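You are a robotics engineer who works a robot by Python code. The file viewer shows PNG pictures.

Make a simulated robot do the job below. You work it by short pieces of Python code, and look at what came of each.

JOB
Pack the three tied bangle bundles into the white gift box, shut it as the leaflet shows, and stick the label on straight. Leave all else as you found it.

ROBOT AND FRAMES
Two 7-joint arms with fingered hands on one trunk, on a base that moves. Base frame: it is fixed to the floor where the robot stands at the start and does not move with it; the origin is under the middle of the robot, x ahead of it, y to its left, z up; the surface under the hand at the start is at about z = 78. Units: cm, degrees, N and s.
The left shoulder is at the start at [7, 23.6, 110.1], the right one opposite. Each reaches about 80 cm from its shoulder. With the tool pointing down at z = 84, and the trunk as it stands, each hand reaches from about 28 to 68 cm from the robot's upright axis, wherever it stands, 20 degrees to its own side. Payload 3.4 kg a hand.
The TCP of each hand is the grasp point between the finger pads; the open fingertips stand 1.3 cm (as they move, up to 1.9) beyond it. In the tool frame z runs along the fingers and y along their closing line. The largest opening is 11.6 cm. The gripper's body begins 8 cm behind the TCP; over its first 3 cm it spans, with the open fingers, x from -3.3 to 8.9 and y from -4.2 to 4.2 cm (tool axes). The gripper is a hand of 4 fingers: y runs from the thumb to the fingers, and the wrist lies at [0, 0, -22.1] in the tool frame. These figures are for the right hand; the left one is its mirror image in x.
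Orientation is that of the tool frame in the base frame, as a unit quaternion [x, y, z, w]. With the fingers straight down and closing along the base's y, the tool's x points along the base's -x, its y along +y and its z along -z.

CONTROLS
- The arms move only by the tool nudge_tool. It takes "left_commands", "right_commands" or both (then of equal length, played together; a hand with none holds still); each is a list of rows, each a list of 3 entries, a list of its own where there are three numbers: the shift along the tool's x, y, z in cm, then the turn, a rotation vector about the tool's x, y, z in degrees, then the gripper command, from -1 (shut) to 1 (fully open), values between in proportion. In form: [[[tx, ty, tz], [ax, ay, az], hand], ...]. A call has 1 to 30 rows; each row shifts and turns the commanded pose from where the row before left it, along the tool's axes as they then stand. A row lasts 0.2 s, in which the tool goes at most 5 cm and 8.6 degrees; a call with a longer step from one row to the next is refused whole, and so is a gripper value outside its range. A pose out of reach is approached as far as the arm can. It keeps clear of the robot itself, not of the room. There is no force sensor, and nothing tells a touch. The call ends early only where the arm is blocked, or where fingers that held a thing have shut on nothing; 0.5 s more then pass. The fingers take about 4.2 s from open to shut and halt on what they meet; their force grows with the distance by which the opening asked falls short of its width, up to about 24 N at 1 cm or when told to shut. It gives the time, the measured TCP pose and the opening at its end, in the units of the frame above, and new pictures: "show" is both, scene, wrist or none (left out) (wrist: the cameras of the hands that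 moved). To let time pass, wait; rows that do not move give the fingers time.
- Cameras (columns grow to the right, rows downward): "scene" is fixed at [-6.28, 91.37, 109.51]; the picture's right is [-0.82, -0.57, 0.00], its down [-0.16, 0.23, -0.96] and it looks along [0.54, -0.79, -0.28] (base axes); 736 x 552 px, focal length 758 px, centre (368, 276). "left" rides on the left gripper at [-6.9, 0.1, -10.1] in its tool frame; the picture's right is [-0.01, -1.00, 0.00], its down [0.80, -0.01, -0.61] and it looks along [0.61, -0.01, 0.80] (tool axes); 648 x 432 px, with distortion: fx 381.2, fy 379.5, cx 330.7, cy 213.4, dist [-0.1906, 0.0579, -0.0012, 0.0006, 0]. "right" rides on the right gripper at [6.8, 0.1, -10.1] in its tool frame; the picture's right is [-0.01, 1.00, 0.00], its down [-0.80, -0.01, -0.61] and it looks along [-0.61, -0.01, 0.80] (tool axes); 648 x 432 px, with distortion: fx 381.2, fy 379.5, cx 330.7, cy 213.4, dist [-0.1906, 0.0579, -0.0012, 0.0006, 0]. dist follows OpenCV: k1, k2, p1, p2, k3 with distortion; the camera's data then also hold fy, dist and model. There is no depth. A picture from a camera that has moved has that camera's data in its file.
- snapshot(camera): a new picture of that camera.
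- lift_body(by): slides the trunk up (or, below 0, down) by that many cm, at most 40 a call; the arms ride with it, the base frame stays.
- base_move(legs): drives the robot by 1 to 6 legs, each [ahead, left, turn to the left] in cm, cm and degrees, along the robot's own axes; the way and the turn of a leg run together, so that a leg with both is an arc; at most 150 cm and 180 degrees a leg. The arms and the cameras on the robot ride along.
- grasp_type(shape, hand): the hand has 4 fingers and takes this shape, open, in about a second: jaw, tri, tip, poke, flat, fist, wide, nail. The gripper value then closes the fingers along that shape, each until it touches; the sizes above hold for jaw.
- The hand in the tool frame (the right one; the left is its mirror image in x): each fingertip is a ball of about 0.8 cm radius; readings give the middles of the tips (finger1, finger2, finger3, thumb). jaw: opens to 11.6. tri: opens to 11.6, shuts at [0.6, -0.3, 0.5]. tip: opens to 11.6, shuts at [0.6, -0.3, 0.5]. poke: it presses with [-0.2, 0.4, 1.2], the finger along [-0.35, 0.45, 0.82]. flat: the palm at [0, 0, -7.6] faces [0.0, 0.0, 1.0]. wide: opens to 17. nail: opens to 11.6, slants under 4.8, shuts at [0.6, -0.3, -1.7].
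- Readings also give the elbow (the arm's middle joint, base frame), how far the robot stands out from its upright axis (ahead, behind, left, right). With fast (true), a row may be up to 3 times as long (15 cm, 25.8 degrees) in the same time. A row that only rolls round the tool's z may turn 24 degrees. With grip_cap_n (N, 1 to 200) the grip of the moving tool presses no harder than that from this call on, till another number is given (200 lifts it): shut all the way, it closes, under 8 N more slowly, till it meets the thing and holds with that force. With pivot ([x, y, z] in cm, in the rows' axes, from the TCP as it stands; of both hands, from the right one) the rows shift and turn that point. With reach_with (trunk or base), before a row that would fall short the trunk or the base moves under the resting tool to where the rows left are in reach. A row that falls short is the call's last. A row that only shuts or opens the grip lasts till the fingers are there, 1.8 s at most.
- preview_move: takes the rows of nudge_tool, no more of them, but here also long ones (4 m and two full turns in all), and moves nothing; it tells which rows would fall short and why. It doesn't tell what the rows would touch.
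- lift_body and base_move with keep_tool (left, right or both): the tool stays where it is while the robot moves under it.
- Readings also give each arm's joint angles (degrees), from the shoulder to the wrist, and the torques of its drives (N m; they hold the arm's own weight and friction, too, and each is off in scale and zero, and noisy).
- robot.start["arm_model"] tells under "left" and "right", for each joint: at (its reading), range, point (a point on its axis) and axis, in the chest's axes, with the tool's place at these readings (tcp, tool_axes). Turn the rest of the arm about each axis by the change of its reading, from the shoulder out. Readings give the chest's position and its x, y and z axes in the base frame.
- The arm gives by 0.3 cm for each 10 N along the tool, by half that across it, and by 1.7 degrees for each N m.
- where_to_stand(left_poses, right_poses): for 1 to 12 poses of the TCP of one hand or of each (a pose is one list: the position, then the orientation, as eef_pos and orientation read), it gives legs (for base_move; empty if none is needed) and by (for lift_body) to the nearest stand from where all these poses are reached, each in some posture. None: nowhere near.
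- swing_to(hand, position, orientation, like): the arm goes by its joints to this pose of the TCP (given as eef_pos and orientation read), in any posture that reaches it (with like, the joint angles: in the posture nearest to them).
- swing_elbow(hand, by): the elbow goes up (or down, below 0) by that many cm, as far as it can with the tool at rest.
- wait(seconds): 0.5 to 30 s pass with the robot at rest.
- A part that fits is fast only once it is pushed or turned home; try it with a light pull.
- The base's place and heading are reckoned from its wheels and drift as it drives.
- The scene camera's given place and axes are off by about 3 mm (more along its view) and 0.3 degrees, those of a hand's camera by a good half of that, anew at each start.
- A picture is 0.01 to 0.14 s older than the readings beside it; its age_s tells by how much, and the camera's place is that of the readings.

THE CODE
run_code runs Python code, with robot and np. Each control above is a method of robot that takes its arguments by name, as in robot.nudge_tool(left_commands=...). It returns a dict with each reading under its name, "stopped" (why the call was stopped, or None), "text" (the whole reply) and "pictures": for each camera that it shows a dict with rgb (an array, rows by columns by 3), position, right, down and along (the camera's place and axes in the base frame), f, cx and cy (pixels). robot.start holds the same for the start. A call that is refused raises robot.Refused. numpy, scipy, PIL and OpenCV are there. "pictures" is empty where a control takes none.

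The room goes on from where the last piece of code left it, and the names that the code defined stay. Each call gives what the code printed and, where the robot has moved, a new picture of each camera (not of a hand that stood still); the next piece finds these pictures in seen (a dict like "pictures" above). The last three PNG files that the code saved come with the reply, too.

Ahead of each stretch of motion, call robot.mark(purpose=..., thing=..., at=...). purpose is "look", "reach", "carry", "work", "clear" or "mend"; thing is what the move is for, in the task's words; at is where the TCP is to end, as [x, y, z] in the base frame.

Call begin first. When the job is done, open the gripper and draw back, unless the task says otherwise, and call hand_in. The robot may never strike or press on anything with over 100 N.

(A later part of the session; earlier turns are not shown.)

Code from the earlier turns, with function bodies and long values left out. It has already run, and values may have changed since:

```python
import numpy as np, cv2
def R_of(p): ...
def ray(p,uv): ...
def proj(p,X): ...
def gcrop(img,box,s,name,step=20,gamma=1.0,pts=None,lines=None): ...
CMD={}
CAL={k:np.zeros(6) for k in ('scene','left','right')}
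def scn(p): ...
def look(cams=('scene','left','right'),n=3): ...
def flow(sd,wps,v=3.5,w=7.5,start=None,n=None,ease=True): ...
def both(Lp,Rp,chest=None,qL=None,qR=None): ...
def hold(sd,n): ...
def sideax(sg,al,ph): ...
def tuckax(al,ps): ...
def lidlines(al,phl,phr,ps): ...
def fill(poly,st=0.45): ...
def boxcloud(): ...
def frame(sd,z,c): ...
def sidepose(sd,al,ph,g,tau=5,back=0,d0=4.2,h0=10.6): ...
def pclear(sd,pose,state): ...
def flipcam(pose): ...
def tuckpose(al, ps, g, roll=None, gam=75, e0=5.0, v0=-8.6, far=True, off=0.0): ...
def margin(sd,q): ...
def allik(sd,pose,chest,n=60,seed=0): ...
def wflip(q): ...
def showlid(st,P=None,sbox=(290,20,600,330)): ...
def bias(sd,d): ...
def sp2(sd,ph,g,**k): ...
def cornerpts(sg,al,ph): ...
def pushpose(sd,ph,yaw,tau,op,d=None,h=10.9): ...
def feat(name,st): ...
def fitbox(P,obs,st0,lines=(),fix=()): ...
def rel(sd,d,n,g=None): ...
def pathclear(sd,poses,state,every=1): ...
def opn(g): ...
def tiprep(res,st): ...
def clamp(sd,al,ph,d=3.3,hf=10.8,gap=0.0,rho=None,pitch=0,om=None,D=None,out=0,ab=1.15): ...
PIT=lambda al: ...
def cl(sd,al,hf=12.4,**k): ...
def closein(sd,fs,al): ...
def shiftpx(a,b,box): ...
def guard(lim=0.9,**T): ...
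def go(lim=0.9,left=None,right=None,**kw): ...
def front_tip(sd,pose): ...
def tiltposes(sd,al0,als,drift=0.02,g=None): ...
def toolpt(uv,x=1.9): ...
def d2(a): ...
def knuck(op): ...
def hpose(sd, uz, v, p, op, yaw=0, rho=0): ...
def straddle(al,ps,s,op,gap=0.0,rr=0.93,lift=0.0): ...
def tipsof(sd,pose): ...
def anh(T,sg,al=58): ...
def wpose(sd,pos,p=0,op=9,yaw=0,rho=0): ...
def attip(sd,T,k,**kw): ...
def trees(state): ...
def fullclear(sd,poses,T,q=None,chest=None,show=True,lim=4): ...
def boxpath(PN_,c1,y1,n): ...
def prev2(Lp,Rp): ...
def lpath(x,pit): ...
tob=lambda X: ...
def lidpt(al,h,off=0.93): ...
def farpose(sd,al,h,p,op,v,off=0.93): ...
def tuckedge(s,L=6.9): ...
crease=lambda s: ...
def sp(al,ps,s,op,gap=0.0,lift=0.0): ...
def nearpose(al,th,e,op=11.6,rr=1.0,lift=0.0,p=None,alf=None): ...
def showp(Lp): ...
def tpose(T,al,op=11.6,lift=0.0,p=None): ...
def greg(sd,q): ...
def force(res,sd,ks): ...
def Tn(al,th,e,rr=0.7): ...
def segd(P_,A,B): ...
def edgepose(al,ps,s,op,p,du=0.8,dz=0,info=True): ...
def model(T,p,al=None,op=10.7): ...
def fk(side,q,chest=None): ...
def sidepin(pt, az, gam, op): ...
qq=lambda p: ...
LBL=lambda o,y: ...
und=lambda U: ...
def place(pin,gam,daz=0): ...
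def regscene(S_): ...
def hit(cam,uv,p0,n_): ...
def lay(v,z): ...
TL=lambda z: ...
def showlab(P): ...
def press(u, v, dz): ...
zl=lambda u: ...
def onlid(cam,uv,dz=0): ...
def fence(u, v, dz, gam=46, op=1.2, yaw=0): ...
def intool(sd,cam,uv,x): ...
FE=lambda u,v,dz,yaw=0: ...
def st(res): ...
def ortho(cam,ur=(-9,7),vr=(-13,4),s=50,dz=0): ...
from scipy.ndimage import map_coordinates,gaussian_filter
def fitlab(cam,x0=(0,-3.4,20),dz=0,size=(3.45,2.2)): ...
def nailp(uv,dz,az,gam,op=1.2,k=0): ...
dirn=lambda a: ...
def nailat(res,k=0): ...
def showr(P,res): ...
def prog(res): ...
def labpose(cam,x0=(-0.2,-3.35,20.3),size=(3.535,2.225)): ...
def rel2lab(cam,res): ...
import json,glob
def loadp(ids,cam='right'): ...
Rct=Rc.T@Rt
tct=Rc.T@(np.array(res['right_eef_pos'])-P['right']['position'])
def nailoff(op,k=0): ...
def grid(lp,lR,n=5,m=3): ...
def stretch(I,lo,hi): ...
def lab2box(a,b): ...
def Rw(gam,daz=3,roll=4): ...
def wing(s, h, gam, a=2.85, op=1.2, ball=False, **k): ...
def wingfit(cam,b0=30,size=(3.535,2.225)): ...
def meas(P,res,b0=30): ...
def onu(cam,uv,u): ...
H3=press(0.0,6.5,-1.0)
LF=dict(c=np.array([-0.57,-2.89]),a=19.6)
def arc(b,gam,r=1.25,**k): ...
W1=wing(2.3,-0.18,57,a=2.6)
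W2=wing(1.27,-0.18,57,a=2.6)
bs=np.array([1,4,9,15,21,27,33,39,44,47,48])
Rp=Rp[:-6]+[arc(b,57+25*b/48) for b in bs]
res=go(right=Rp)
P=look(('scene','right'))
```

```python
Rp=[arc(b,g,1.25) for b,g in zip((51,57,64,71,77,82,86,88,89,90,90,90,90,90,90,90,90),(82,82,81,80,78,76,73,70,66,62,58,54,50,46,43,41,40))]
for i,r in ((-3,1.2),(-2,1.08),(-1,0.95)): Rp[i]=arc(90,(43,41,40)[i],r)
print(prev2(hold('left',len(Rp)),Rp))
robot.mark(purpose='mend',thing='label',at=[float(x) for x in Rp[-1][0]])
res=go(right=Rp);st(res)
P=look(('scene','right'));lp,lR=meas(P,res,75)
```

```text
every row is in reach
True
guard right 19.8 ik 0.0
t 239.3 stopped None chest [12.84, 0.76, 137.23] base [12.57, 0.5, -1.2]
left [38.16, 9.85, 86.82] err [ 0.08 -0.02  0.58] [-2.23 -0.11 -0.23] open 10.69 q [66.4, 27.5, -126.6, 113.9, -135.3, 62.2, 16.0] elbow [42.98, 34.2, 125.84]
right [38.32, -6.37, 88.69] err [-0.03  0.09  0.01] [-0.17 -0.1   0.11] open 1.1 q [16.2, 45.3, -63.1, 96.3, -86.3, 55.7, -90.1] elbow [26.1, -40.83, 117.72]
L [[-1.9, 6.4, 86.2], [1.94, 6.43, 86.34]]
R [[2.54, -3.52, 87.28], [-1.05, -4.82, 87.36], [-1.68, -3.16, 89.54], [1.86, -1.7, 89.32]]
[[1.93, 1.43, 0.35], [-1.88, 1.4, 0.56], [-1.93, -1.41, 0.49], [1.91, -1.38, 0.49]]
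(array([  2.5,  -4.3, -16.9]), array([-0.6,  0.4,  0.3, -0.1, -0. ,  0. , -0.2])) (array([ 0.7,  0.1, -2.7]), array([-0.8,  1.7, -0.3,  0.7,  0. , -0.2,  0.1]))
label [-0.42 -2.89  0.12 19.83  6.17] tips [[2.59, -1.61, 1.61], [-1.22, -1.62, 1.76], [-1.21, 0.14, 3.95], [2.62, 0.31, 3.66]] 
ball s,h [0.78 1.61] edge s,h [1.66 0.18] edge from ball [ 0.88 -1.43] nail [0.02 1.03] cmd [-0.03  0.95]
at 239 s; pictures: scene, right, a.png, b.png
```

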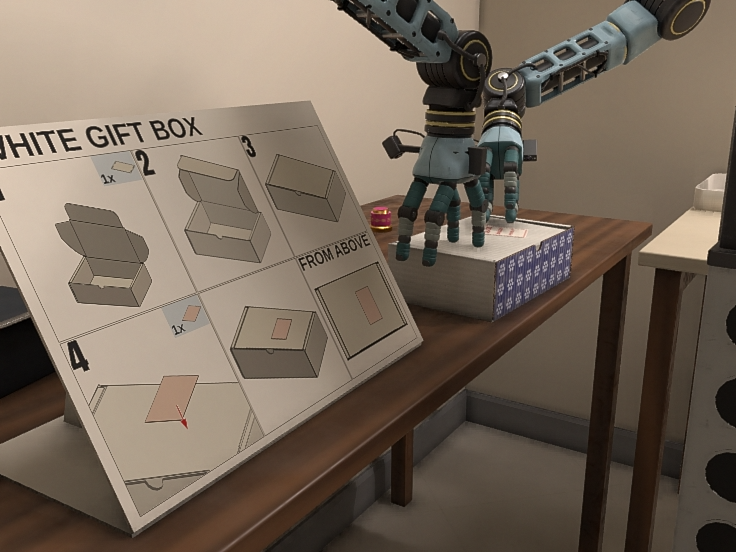

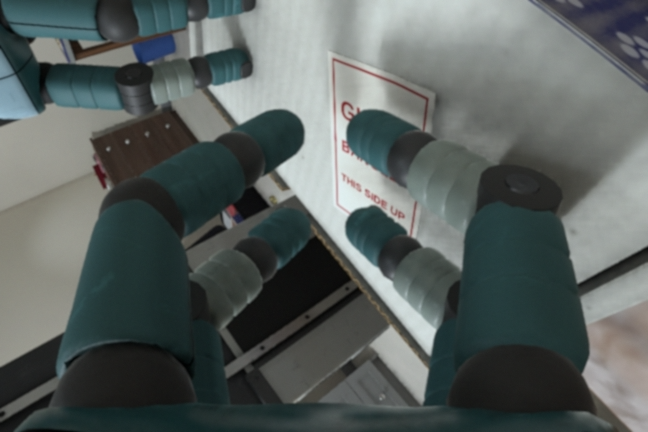

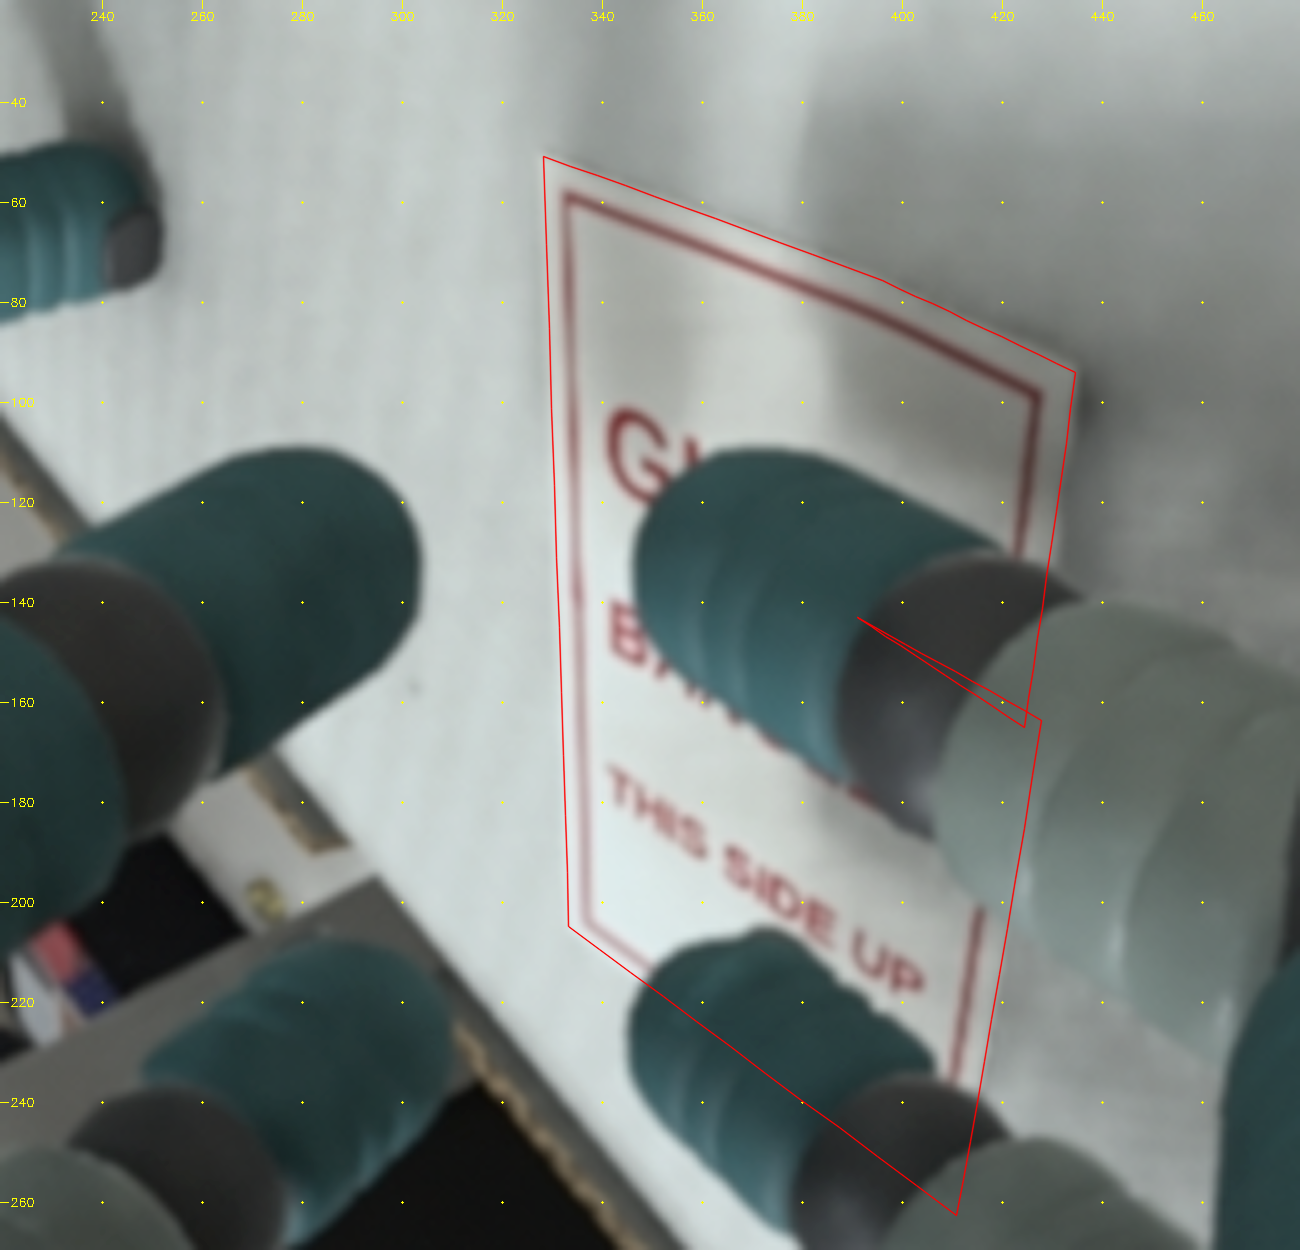

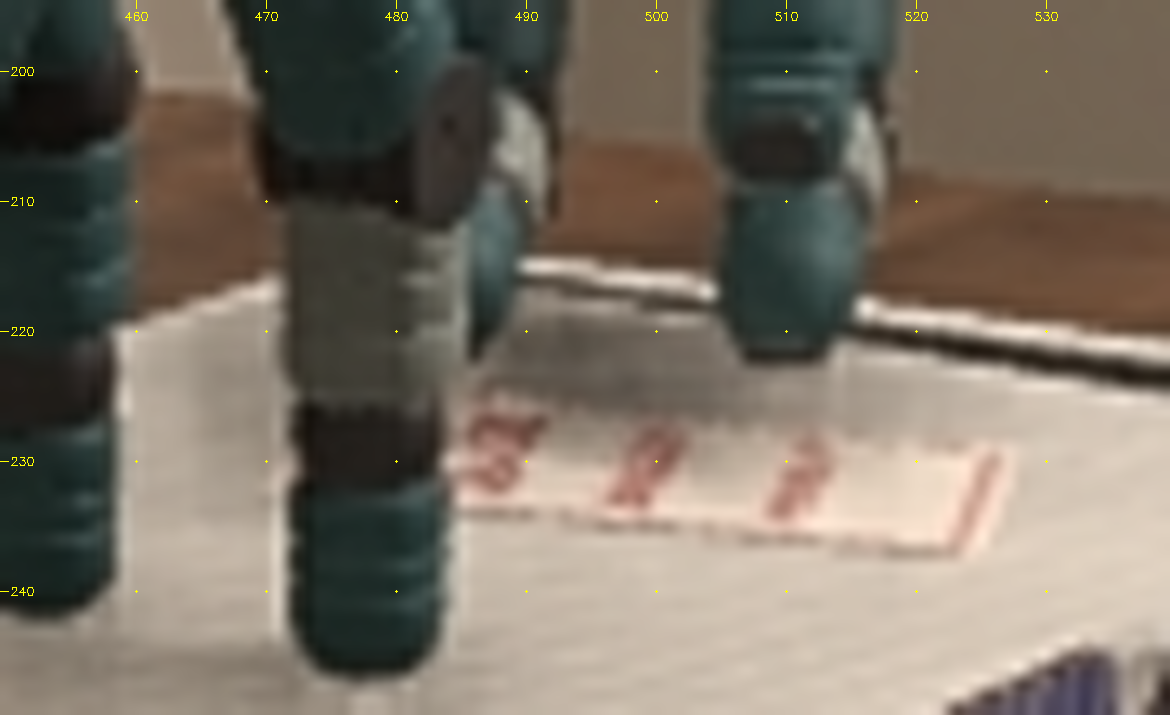

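```python
fs=sorted(glob.glob('pics/*_right.json'),key=lambda s:int(s.split('/')[1].split('_')[0]))[-22:]
print([(int(f.split('/')[1].split('_')[0]),json.load(open(f))['position']) for f in fs][::2])
def trace(cam,p,R,a,b,n=40):
    # sub-pixel offset (px) of the red line from the flat model, as height (cm)
    I=cam['rgb'].astype(float);red=np.clip((I[...,0]-(I[...,1]+I[...,2])/2),0,None);out=[]
    for t in np.linspace(0.03,0.97,n):
        q=np.r_[np.array(a)*(1-t)+np.array(b)*t,0];d=np.r_[np.array(b)-a,0]
        u0,u1,u2=proj(cam,np.array([p+R@q,p+R@(q+d*0.01),p+R@(q+[0,0,0.1])]));tt=(u1-u0)/np.linalg.norm(u1-u0);nn=np.array([-tt[1],tt[0]])
        s=np.linspace(-5,5,41);v=map_coordinates(red,[u0[1]+s*nn[1],u0[0]+s*nn[0]],order=1);v=np.clip(v-v.max()*0.3,0,None)
        out.append((v@s/v.sum())/((u2-u0)@nn/0.1) if v.max()>8 else np.nan)
    return np.array(out)
np.set_printoptions(linewidth=220)
x,p,R,L=wingfit(P['right'],6)
print('far L->R',trace(P['right'],p,R,(3.535,2.225),(3.535,-2.225),24).round(2))
print('left F->N',trace(P['right'],p,R,(3.535,2.225),(-3.535,2.225),24).round(2))
print('right F->N',trace(P['right'],p,R,(3.535,-2.225),(-3.535,-2.225),24).round(2))
for ids in ((754,755,756),(801,802,803),(809,810,811)):
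    c=loadp(ids);x,(p,R)=labpose(c)
    print(ids,'far L->R',trace(c,p,R,(3.535,2.225),(3.535,-2.225),24).round(2))
    print('   near L->R',trace(c,p,R,(-3.535,2.225),(-3.535,-2.225),24).round(2))
```

```text
[(836, [48.4, -8.56, 97.18]), (843, [47.57, -9.8, 95.84]), (845, [47.57, -9.8, 95.84]), (851, [48.01, -11.36, 95.63]), (853, [48.01, -11.36, 95.63]), (859, [47.88, -10.59, 95.96]), (861, [47.88, -10.59, 95.96]), (868, [45.48, -4.83, 98.03]), (870, [45.48, -4.83, 98.03]), (877, [47.9, -10.9, 94.91]), (879, [47.9, -10.9, 94.91])]
far L->R [ 0.03 -0.01 -0.01 -0.01 -0.   -0.   -0.01 -0.01 -0.   -0.    0.    0.    0.   -0.   -0.   -0.    0.    0.02  0.04  0.06  0.09  0.11  0.14  0.17]
left F->N [ 0.03  0.02  0.02  0.02  0.02  0.01  0.01  0.02  0.01  0.02  0.01  0.01  0.01  0.01  0.01  0.01  0.    0.   -0.   -0.   -0.   -0.    0.   -0.  ]
right F->N [ 0.16  0.15  0.15  0.14   nan   nan   nan   nan   nan   nan   nan   nan   nan   nan -0.01 -0.02 -0.02 -0.02 -0.03 -0.03   nan   nan   nan   nan]
(754, 755, 756) far L->R [ 0.01 -0.03 -0.02 -0.02 -0.01 -0.02 -0.01 -0.01 -0.01 -0.01 -0.01 -0.01 -0.02 -0.02 -0.02 -0.02 -0.01 -0.01  0.    0.02  0.03  0.02  0.01  0.01]
   near L->R [ 0.03  0.01  0.01  0.    0.01  0.    0.    0.   -0.    0.    0.   -0.    0.    0.    0.01  0.   -0.    0.    0.    0.    0.    0.01   nan   nan]
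(801, 802, 803) far L->R [ 0.05 -0.01 -0.01 -0.01 -0.01 -0.01 -0.   -0.01 -0.01 -0.01 -0.   -0.   -0.   -0.   -0.    0.    0.    0.01  0.    0.    0.    0.    0.01  0.01]
   near L->R [ 0.01  0.02  0.01   nan  0.01   nan   nan   nan   nan   nan   nan   nan   nan   nan   nan   nan   nan   nan   nan   nan  0.01  0.01  0.01 -0.07]
(809, 810, 811) far L->R [ 0.07 -0.01 -0.01 -0.01 -0.   -0.01 -0.01 -0.01 -0.   -0.   -0.   -0.   -0.    0.    0.01  0.    0.    0.    0.   -0.    0.01   nan   nan   nan]
   near L->R [ 0.01   nan   nan   nan   nan   nan   nan   nan   nan   nan   nan   nan   nan   nan   nan   nan  0.    0.01  0.01  0.01  0.01  0.01  0.01 -0.1 ]
at 239 s; pictures: none, as the robot has not moved
```

```python
from scipy.optimize import least_squares
def silh(cam,c0,r0,a0,a1):
    I=cam['rgb'].astype(float).mean(2);pts=[]
    for a in np.radians(np.arange(a0,a1,4)):
        s=np.arange(r0-8,r0+8,0.1);v=map_coordinates(I,[c0[1]-s*np.sin(a),c0[0]+s*np.cos(a)],order=3);g=np.gradient(v);k=g.argmax();w=np.clip(g-0.5*g[k],0,None);sk=w@s/w.sum()
        pts.append((c0[0]+sk*np.cos(a),c0[1]-sk*np.sin(a)))
    return np.array(pts)
def cone(cam,pts):
    D=np.array([ray(cam,q)[1] for q in pts])@R_of(cam);n=np.linalg.lstsq(D,np.ones(len(D)),rcond=None)[0];th=np.arccos(1/np.linalg.norm(n));n/=np.linalg.norm(n)
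    return n,np.sin(th),np.std(np.arccos(D@n)-th)*381
c=loadp((738,739,740));allp=[];N=[]
for k,(c0,r0,a0,a1) in enumerate((((377,135),27,70,235),((370,230),23,115,225),((286,231),23,-40,65),((277,136),27,-55,110))):
    pts=silh(c,c0,r0,a0,a1);n,sn,e=cone(c,pts);allp+=list(pts);N.append((n,sn))
    X=tct+Rct@np.array([(1.9,1.4,.5),(-1.9,1.4,.5),(-1.9,-1.4,.5),(1.9,-1.4,.5)][k]);d=np.linalg.norm(X)
    print(k,'radius',round(sn*d,3),'res',round(e,2),'offset in tool',(Rct.T@(n*d-X)).round(2))
gcrop(c['rgb'],(235,95,425,275),6,'a.png',step=20,pts=allp)
print(CAL['right'],(-Rct.T@tct).round(2))
```

```text
0 radius 0.757 res 0.22 offset in tool [-0.14 -0.   -0.07]
1 radius 0.546 res 3.19 offset in tool [ 0.11 -0.33  0.13]
2 radius 0.592 res 1.08 offset in tool [0.04 0.17 0.06]
3 radius 0.749 res 0.17 offset in tool [-0.11  0.02 -0.05]
[ 0.09 -0.04  0.1  -0.26  0.01 -0.1 ] [ 6.7   0.19 -9.75]
at 239 s; pictures: a.png
```

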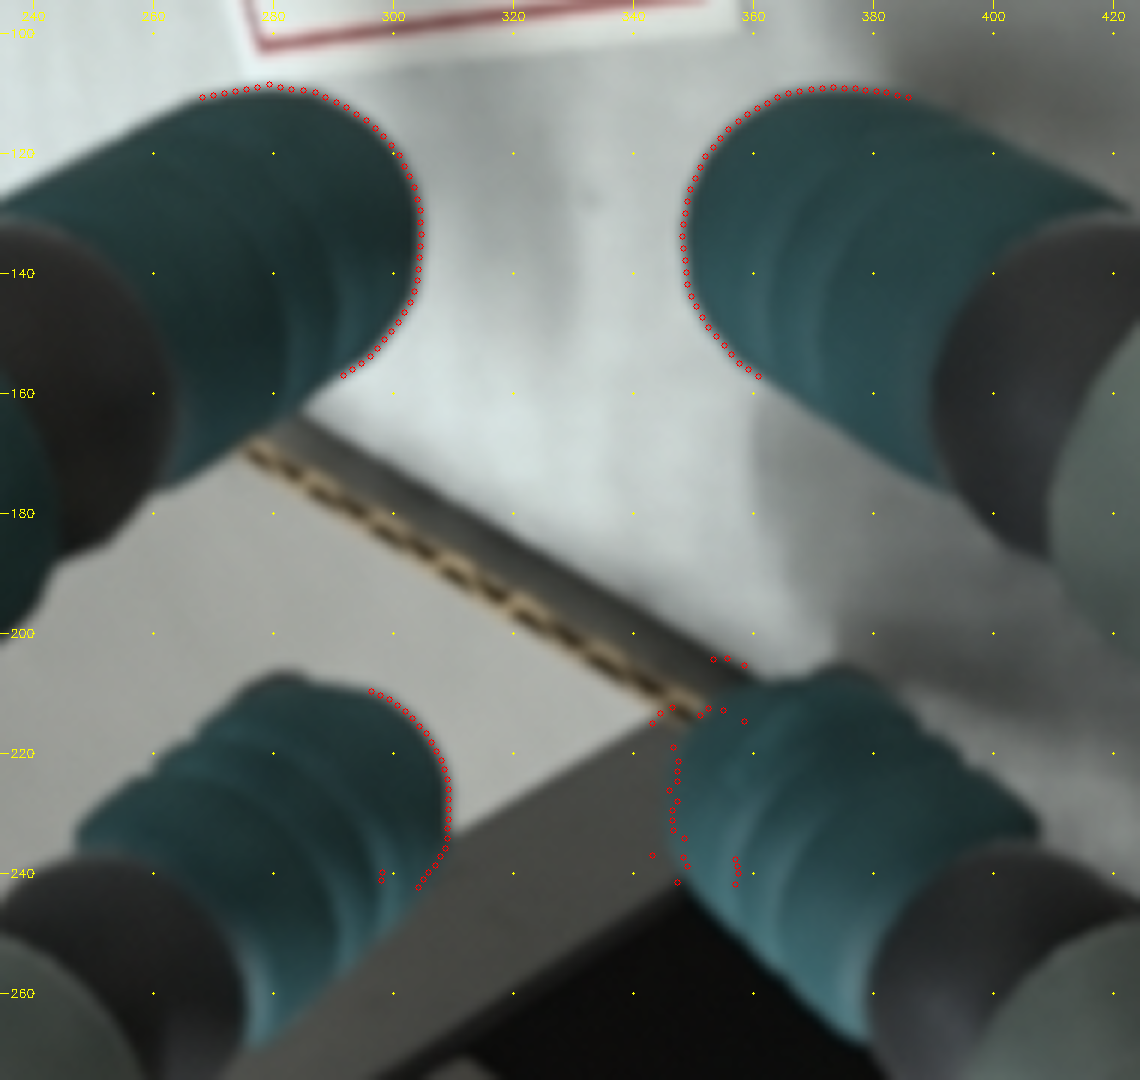

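```python
def ballc(cam,c0=(379,135)):
    best=None
    for dx in (-4,0,4,8,12,24,28):
        pts=silh(cam,(c0[0]+dx,c0[1]),26,90,230);D=np.array([ray(cam,q)[1] for q in pts])@R_of(cam)
        def r(x):
            n=np.r_[x,1];n/=np.linalg.norm(n);return (np.arccos(D@n)-np.arcsin(0.78/11.75))*381
        n0=ray(cam,(c0[0]+dx,c0[1]))[1]@R_of(cam);s=least_squares(r,n0[:2]/n0[2],loss='cauchy',f_scale=0.4)
        if best is None or s.cost<best.cost:best=s
    n=np.r_[best.x,1];n/=np.linalg.norm(n);return cam['position']+R_of(cam)@n*np.hypot(11.68,11.75*n[0])
def state(c,b0,gam,op=1.2,nm=''):
    x,p,R,L=wingfit(c,b0);T=(ballc(c)-p)@R;b=np.array([-0.833-T[1],T[2]]);e=1.667*dirn(x[4]);d=e-b;sl=90-gam+np.interp(op,[1.2,3],[31,24])
    print(nm,'lab',x.round(2),'ball a,s,h',T[0].round(2),b.round(2),'edge-ball',d.round(2),'dist',np.linalg.norm(d).round(2),'from axis',(sl+np.degrees(np.arctan2(d[0],-d[1]))).round(0));return x,b
LF0=dict(LF)
for nm,ids,b0,gam,op,cc in (('land33',(754,755,756),0,81,3,(-.1,-3.3,20.9)),('slip',(784,785,786),0,81,3,(-.2,-3.3,20.2)),('land63',(801,802,803),0,58,1.2,(-.2,-3.35,20.3)),('touch',(809,810,811),0,54,1.2,(-.3,-3.35,20.3)),('11N',(817,818,819),0,55,1.2,(-.3,-3.35,20.3)),('held1',(825,826,827),18,45,1.2,(-.54,-3.03,19.8)),('eng2',(842,843,844),6,57,1.2,(-.52,-3,19.6)),('held2',(850,851,852),27,45,1.2,(-.6,-2.9,19.9)),('held3',(867,868,869),46,82,1.2,(-.47,-3.04,19.6))):
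    LF=dict(c=np.array(cc[:2]),a=cc[2])
    try: state(loadp(ids),b0,gam,op,nm)
    except Exception as e: print(nm,e)
LF=LF0
```

```text
land33 lab [-0.12 -3.31 -0.01 20.87  1.39] ball a,s,h 0.38 [3.42 0.84] edge-ball [-1.75 -0.8 ] dist 1.92 from axis -32.0
slip lab [-0.2  -3.32 -0.02 20.19  1.69] ball a,s,h 0.86 [2.15 0.87] edge-ball [-0.48 -0.82] dist 0.95 from axis 2.0
land63 lab [-0.16 -3.36  0.04 20.39  1.49] ball a,s,h 3.89 [2.51 0.82] edge-ball [-0.84 -0.78] dist 1.15 from axis 16.0
touch lab [-0.31 -3.36  0.03 20.3   2.46] ball a,s,h 3.85 [2.11 0.78] edge-ball [-0.44 -0.71] dist 0.83 from axis 35.0
11N lab [-0.27 -3.36  0.04 20.54  2.59] ball a,s,h 3.88 [2.1  0.85] edge-ball [-0.44 -0.78] dist 0.89 from axis 37.0
held1 lab [-0.55 -3.03  0.05 19.93 59.33] ball a,s,h 3.97 [2.25 1.31] edge-ball [-1.4   0.12] dist 1.4 from axis -19.0
eng2 lab [-0.55 -2.98  0.05 19.74  4.93] ball a,s,h 2.75 [2.   0.82] edge-ball [-0.34 -0.68] dist 0.76 from axis 37.0
held2 lab [-0.67 -2.92  0.08 19.97 26.82] ball a,s,h 2.81 [2.03 1.46] edge-ball [-0.55 -0.71] dist 0.9 from axis 38.0
held3 [Errno 2] No such file or directory: 'pics/867_right.json'
at 239 s; pictures: none, as the robot has not moved
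```

```python
x,b=state(P['right'],6,40,nm='now')
LF=dict(c=np.array([-0.52,-2.92]),a=19.7)
def cmdball():
    q=tob(CMD['right'][0]+CMD['right'][1]@np.array([1.9,1.4,0.5]));d=q[:2]-LF['c'];return np.array([d@dirn(LF['a']),-0.833-d@dirn(LF['a']+90),q[2]-zl(q[0])]).round(2)
print('cmd ball',cmdball())
def bp(s,h,gam,a=2.5,**k): return wing(s,h-0.2,gam,a=a,ball=True,daz=1,**k)
E1=bp(3.0,0.75,47);E2=bp(1.95,0.75,47)
print(tob(tipsof('right',E2)).round(2))
Rp=flow('right',[bp(2.2,1.6,43),bp(3.1,1.2,47)],v=0.7)+[bp(3.1,0.9,47),E1]+flow('right',[E2],n=4,start=E1)
print(prev2(hold('left',len(Rp)),Rp));both(hold('left',1),[bp(1.0,2.0,90)])
robot.mark(purpose='mend',thing='label',at=[float(x) for x in Rp[-1][0]])
res=go(right=Rp);st(res)
P=look(('scene','right'));lp,lR=meas(P,res,6);x,b=state(P['right'],6,47,nm='eng')
```

```text
now lab [-0.42 -2.89  0.12 19.83  6.17] ball a,s,h 2.5 [0.58 1.62] edge-ball [ 1.08 -1.44] dist 1.8 from axis 118.0
cmd ball [2.63 0.72 1.65]
[[ 2.77 -4.7  86.31]
 [-0.78 -6.04 86.5 ]
 [-1.42 -4.07 88.39]
 [ 2.13 -2.73 88.2 ]]
every row is in reach
True
hand-hand [3.5]
guard right 20.0 ik 0.0
t 241.8 stopped None chest [12.77, 0.48, 137.31] base [12.57, 0.5, -1.2]
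left [38.1, 9.79, 86.85] err [ 0.02 -0.08  0.61] [-2.11 -0.34 -0.12] open 10.78 q [66.4, 27.6, -126.6, 113.9, -135.4, 62.2, 16.1] elbow [43.16, 34.05, 125.57]
right [38.59, -7.7, 87.91] err [ 0.04 -0.25  0.19] [-0.07 -0.47 -0.25] open 1.11 q [17.1, 47.4, -65.1, 100.3, -95.5, 53.2, -80.7] elbow [26.23, -41.86, 118.15]
L [[-1.92, 6.48, 86.13], [1.89, 6.51, 86.26]]
R [[2.84, -4.98, 86.47], [-0.73, -6.24, 86.63], [-1.4, -4.33, 88.58], [2.2, -3.01, 88.4]]
[[1.91, 1.45, 0.52], [-1.88, 1.4, 0.56], [-1.93, -1.41, 0.49], [1.91, -1.38, 0.49]]
(array([  1.9,  -4.9, -17.3]), array([-0. , -0. ,  0.1, -0.1,  0. ,  0. , -0.1])) (array([ 0.5,  5.4, -7.2]), array([-1. ,  1.2, -0. ,  0.4,  0. , -0.2,  0.1]))
label [-0.5  -2.89  0.05 19.82  4.85] tips [[2.46, -3.11, 0.86], [-1.33, -3.08, 1.1], [-1.28, -1.07, 3.06], [2.56, -1.05, 2.8]] 
ball s,h [2.27 0.86] edge s,h [1.66 0.14] edge from ball [-0.61 -0.71] nail [1.59 0.18] cmd [1.29 0.03]
eng lab [-0.5  -2.89  0.05 19.82  4.85] ball a,s,h 2.39 [2.15 0.79] edge-ball [-0.49 -0.65] dist 0.82 from axis 37.0
at 242 s; pictures: scene, right, a.png, b.png
```

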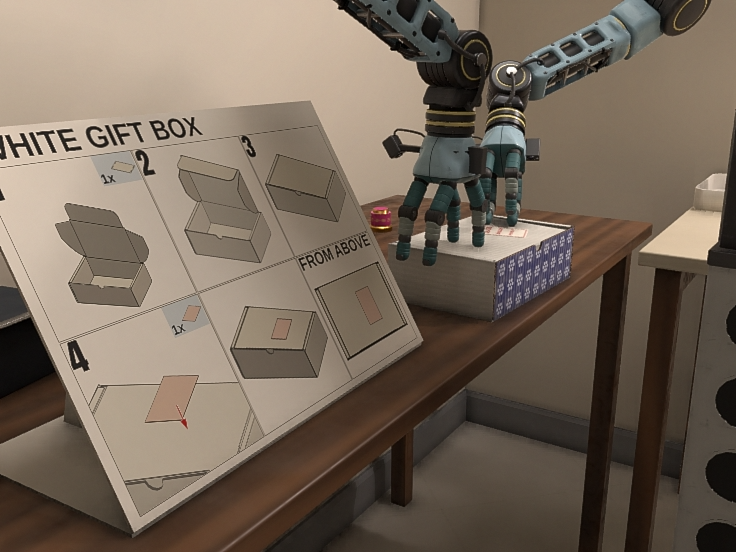

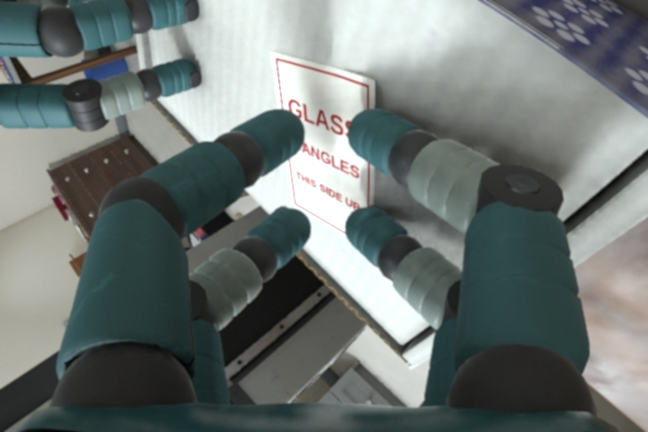

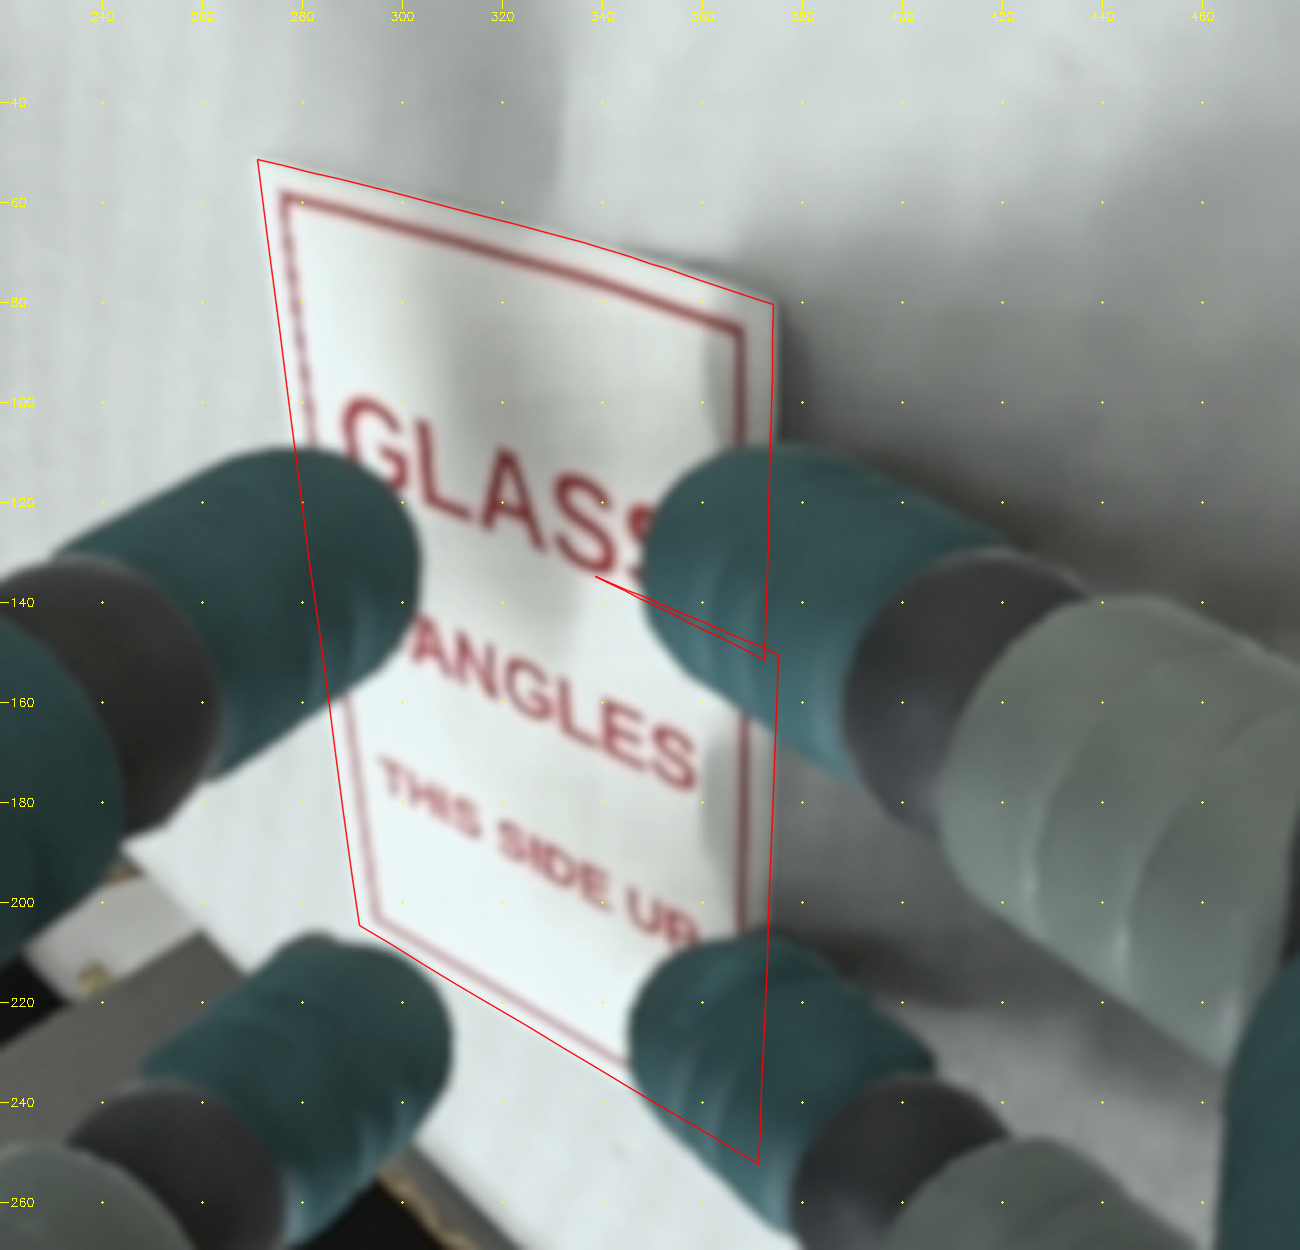

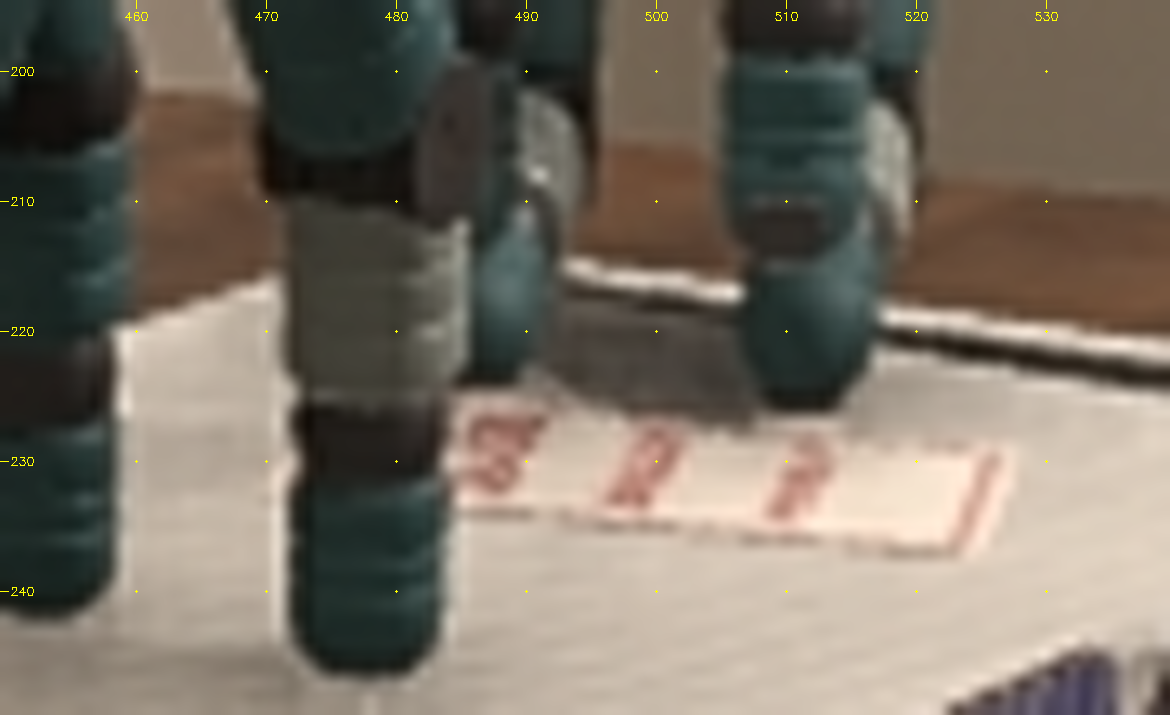

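```python
def rig(D,s0=2.05,h0=0.8,**k):
    v=np.array([[np.cos(np.radians(D)),-np.sin(np.radians(D))],[np.sin(np.radians(D)),np.cos(np.radians(D))]])@[s0,h0];return bp(v[0],v[1],47+D,**k)
Rp=[rig(D,s0) for D,s0 in zip((0.5,3,7,12,17,22,27,32,37,41,43),np.linspace(1.95,2.08,11))]
robot.mark(purpose='mend',thing='label',at=[float(x) for x in Rp[-1][0]])
res=go(right=Rp);st(res)
P=look(('scene','right'));lp,lR=meas(P,res,45);x,b=state(P['right'],45,90,nm='up');print(cmdball())
```

```text
guard right 20.3 ik 0.0
t 244.6 stopped None chest [12.79, 0.59, 137.25] base [12.57, 0.5, -1.2]
left [38.11, 9.83, 86.81] err [ 0.03 -0.04  0.57] [-2.11 -0.34 -0.12] open 10.62 q [66.4, 27.5, -126.6, 113.8, -135.2, 62.3, 16.0] elbow [42.97, 34.3, 125.68]
right [38.08, -5.88, 88.24] err [ 0.11 -0.01  0.1 ] [-0.07 -0.38 -0.24] open 1.11 q [26.7, 29.7, -81.2, 110.4, -147.3, 87.6, -31.9] elbow [30.66, -34.35, 115.07]
L [[-1.91, 6.52, 86.09], [1.88, 6.44, 86.32]]
R [[2.58, -3.84, 87.65], [-0.98, -5.12, 87.78], [-2.01, -2.5, 87.82], [1.6, -1.19, 87.65]]
[[1.91, 1.45, 0.52], [-1.88, 1.4, 0.56], [-1.93, -1.41, 0.49], [1.91, -1.38, 0.49]]
(array([  1.4,  -4. , -15.8]), array([-0.6,  0.7,  0.3,  0.1, -0.1,  0. , -0.1])) (array([ 1.4,  4.2, -6.9]), array([-0.2,  0.9, -0.2,  0.5, -0.1, -0.1,  0.1]))
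label [-0.45 -2.97 -0.01 19.52 49.19] tips [[2.61, -1.85, 2.11], [-1.17, -1.86, 2.31], [-1.26, 0.94, 2.38], [2.57, 0.98, 2.13]] 
ball s,h [1.02 2.11] edge s,h [1.09 1.26] edge from ball [ 0.07 -0.85] nail [0.98 1.15] cmd [0.86 1.06]
up lab [-0.45 -2.97 -0.01 19.52 49.19] ball a,s,h 2.34 [0.94 1.99] edge-ball [ 0.15 -0.72] dist 0.74 from axis 42.0
[2.5  0.98 2.  ]
at 245 s; pictures: scene, right, a.png, b.png
```

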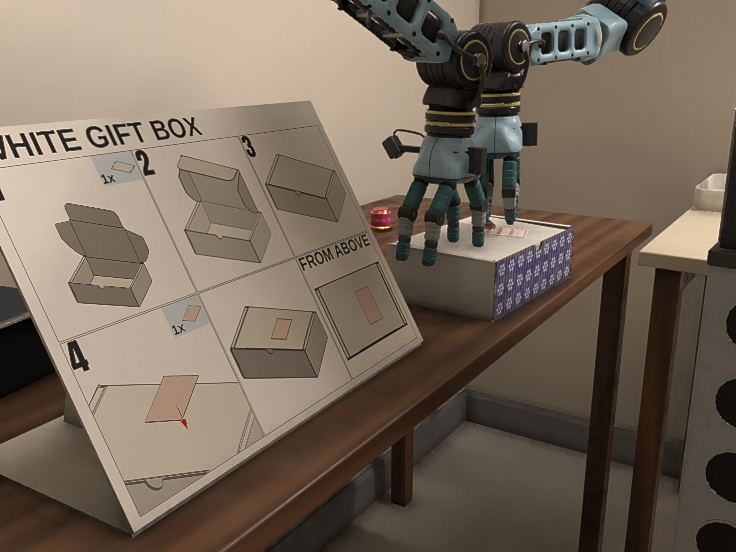

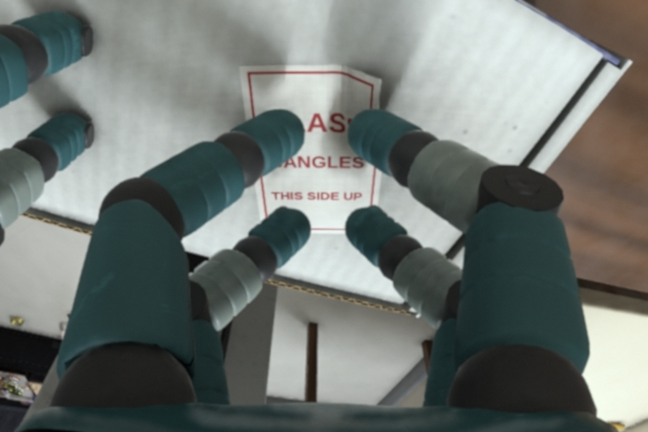

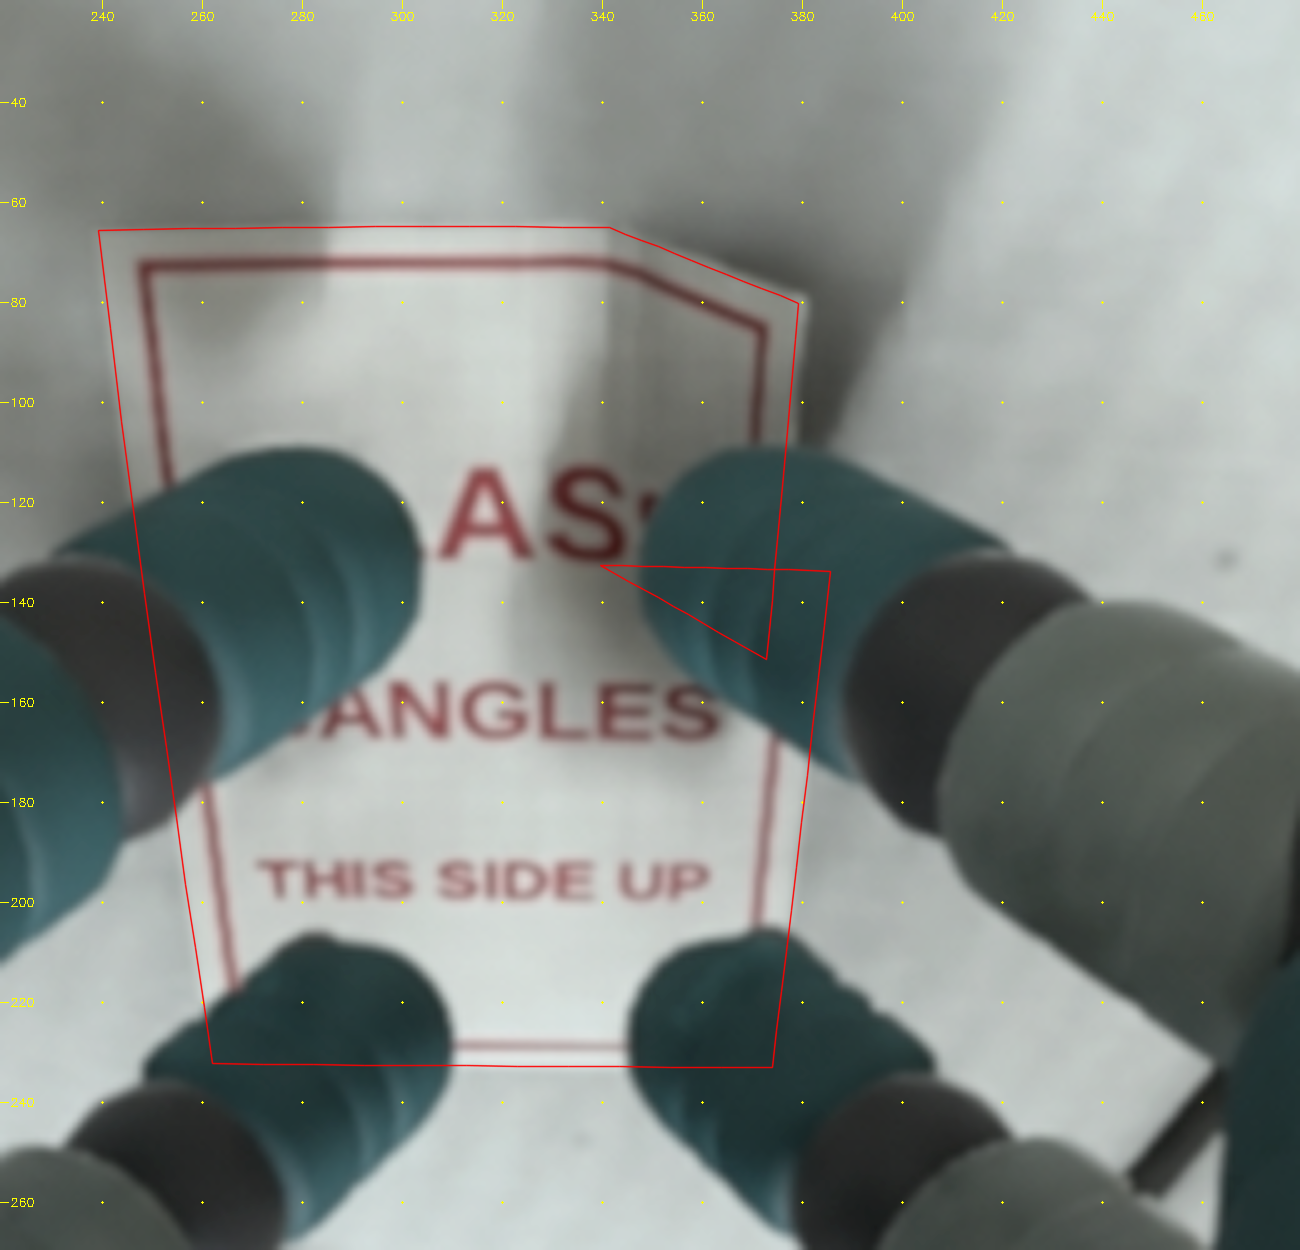

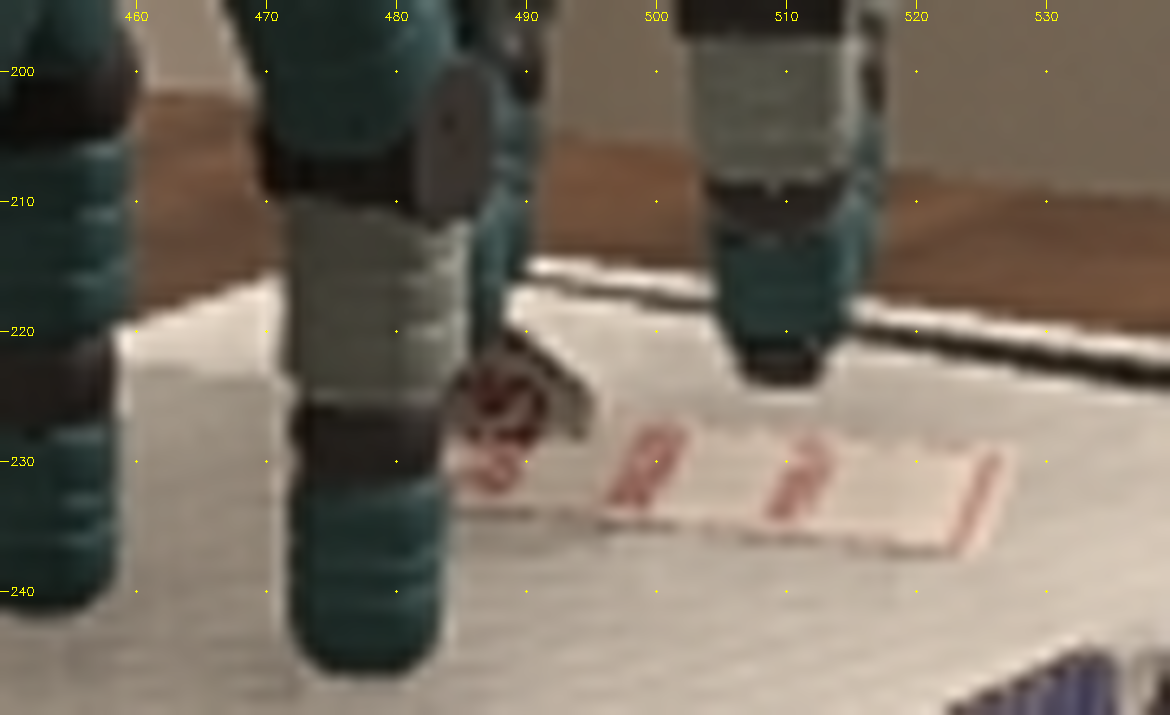

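```python
pull=lambda d:bp(0.98+d*np.cos(np.radians(58)),2.0+d*np.sin(np.radians(58)),90)
robot.mark(purpose='mend',thing='label',at=[float(x) for x in pull(0.45)[0]])
res=go(right=[pull(d) for d in (0.12,0.3,0.45)]);st(res)
P=look(('scene','right'));lp,lR=meas(P,res,40);x,b=state(P['right'],40,90,nm='pull');print(cmdball())
```

```text
guard right 21.7 ik 0.0
t 245.8 stopped None chest [12.82, 0.77, 137.2] base [12.57, 0.51, -1.2]
left [38.12, 9.85, 86.89] err [ 0.04 -0.02  0.65] [-2.23 -0.23 -0.12] open 10.81 q [66.4, 27.5, -126.5, 113.8, -135.1, 62.2, 15.9] elbow [42.97, 34.3, 125.68]
right [38.03, -5.92, 88.53] err [-0.01  0.18  0.01] [ 0.12 -0.11 -0.12] open 1.02 q [26.9, 30.1, -80.9, 111.0, -146.7, 87.8, -32.1] elbow [30.73, -34.48, 115.21]
L [[-1.92, 6.43, 86.2], [1.87, 6.43, 86.35]]
R [[2.31, -3.5, 88.05], [-1.03, -5.16, 88.07], [-2.06, -2.55, 88.12], [1.54, -1.23, 87.94]]
[[1.83, 1.02, 0.4], [-1.88, 1.4, 0.56], [-1.93, -1.41, 0.49], [1.91, -1.38, 0.49]]
(array([  1.6,  -3.6, -16.3]), array([-0.6, -0.1,  0.6, -0.3,  0.1,  0.1, -0.1])) (array([ 2.4,  0.5, -1.9]), array([-0.7,  1. , -0.2,  0.7, -0.2, -0.1,  0.1]))
label [-0.47 -3.04 -0.03 19.58 71.33] tips [[2.51, -1.39, 2.53], [-1.19, -1.83, 2.62], [-1.29, 0.98, 2.7], [2.55, 1.01, 2.44]] 
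ball s,h [0.56 2.53] edge s,h [0.53 1.58] edge from ball [-0.02 -0.95] nail [0.45 1.58] cmd [1.05 1.45]
pull lab [-0.47 -3.04 -0.03 19.58 71.33] ball a,s,h 2.2 [1.08 2.34] edge-ball [-0.55 -0.76] dist 0.94 from axis -5.0
[2.5  1.22 2.38]
at 246 s; pictures: scene, a.png, b.png
```

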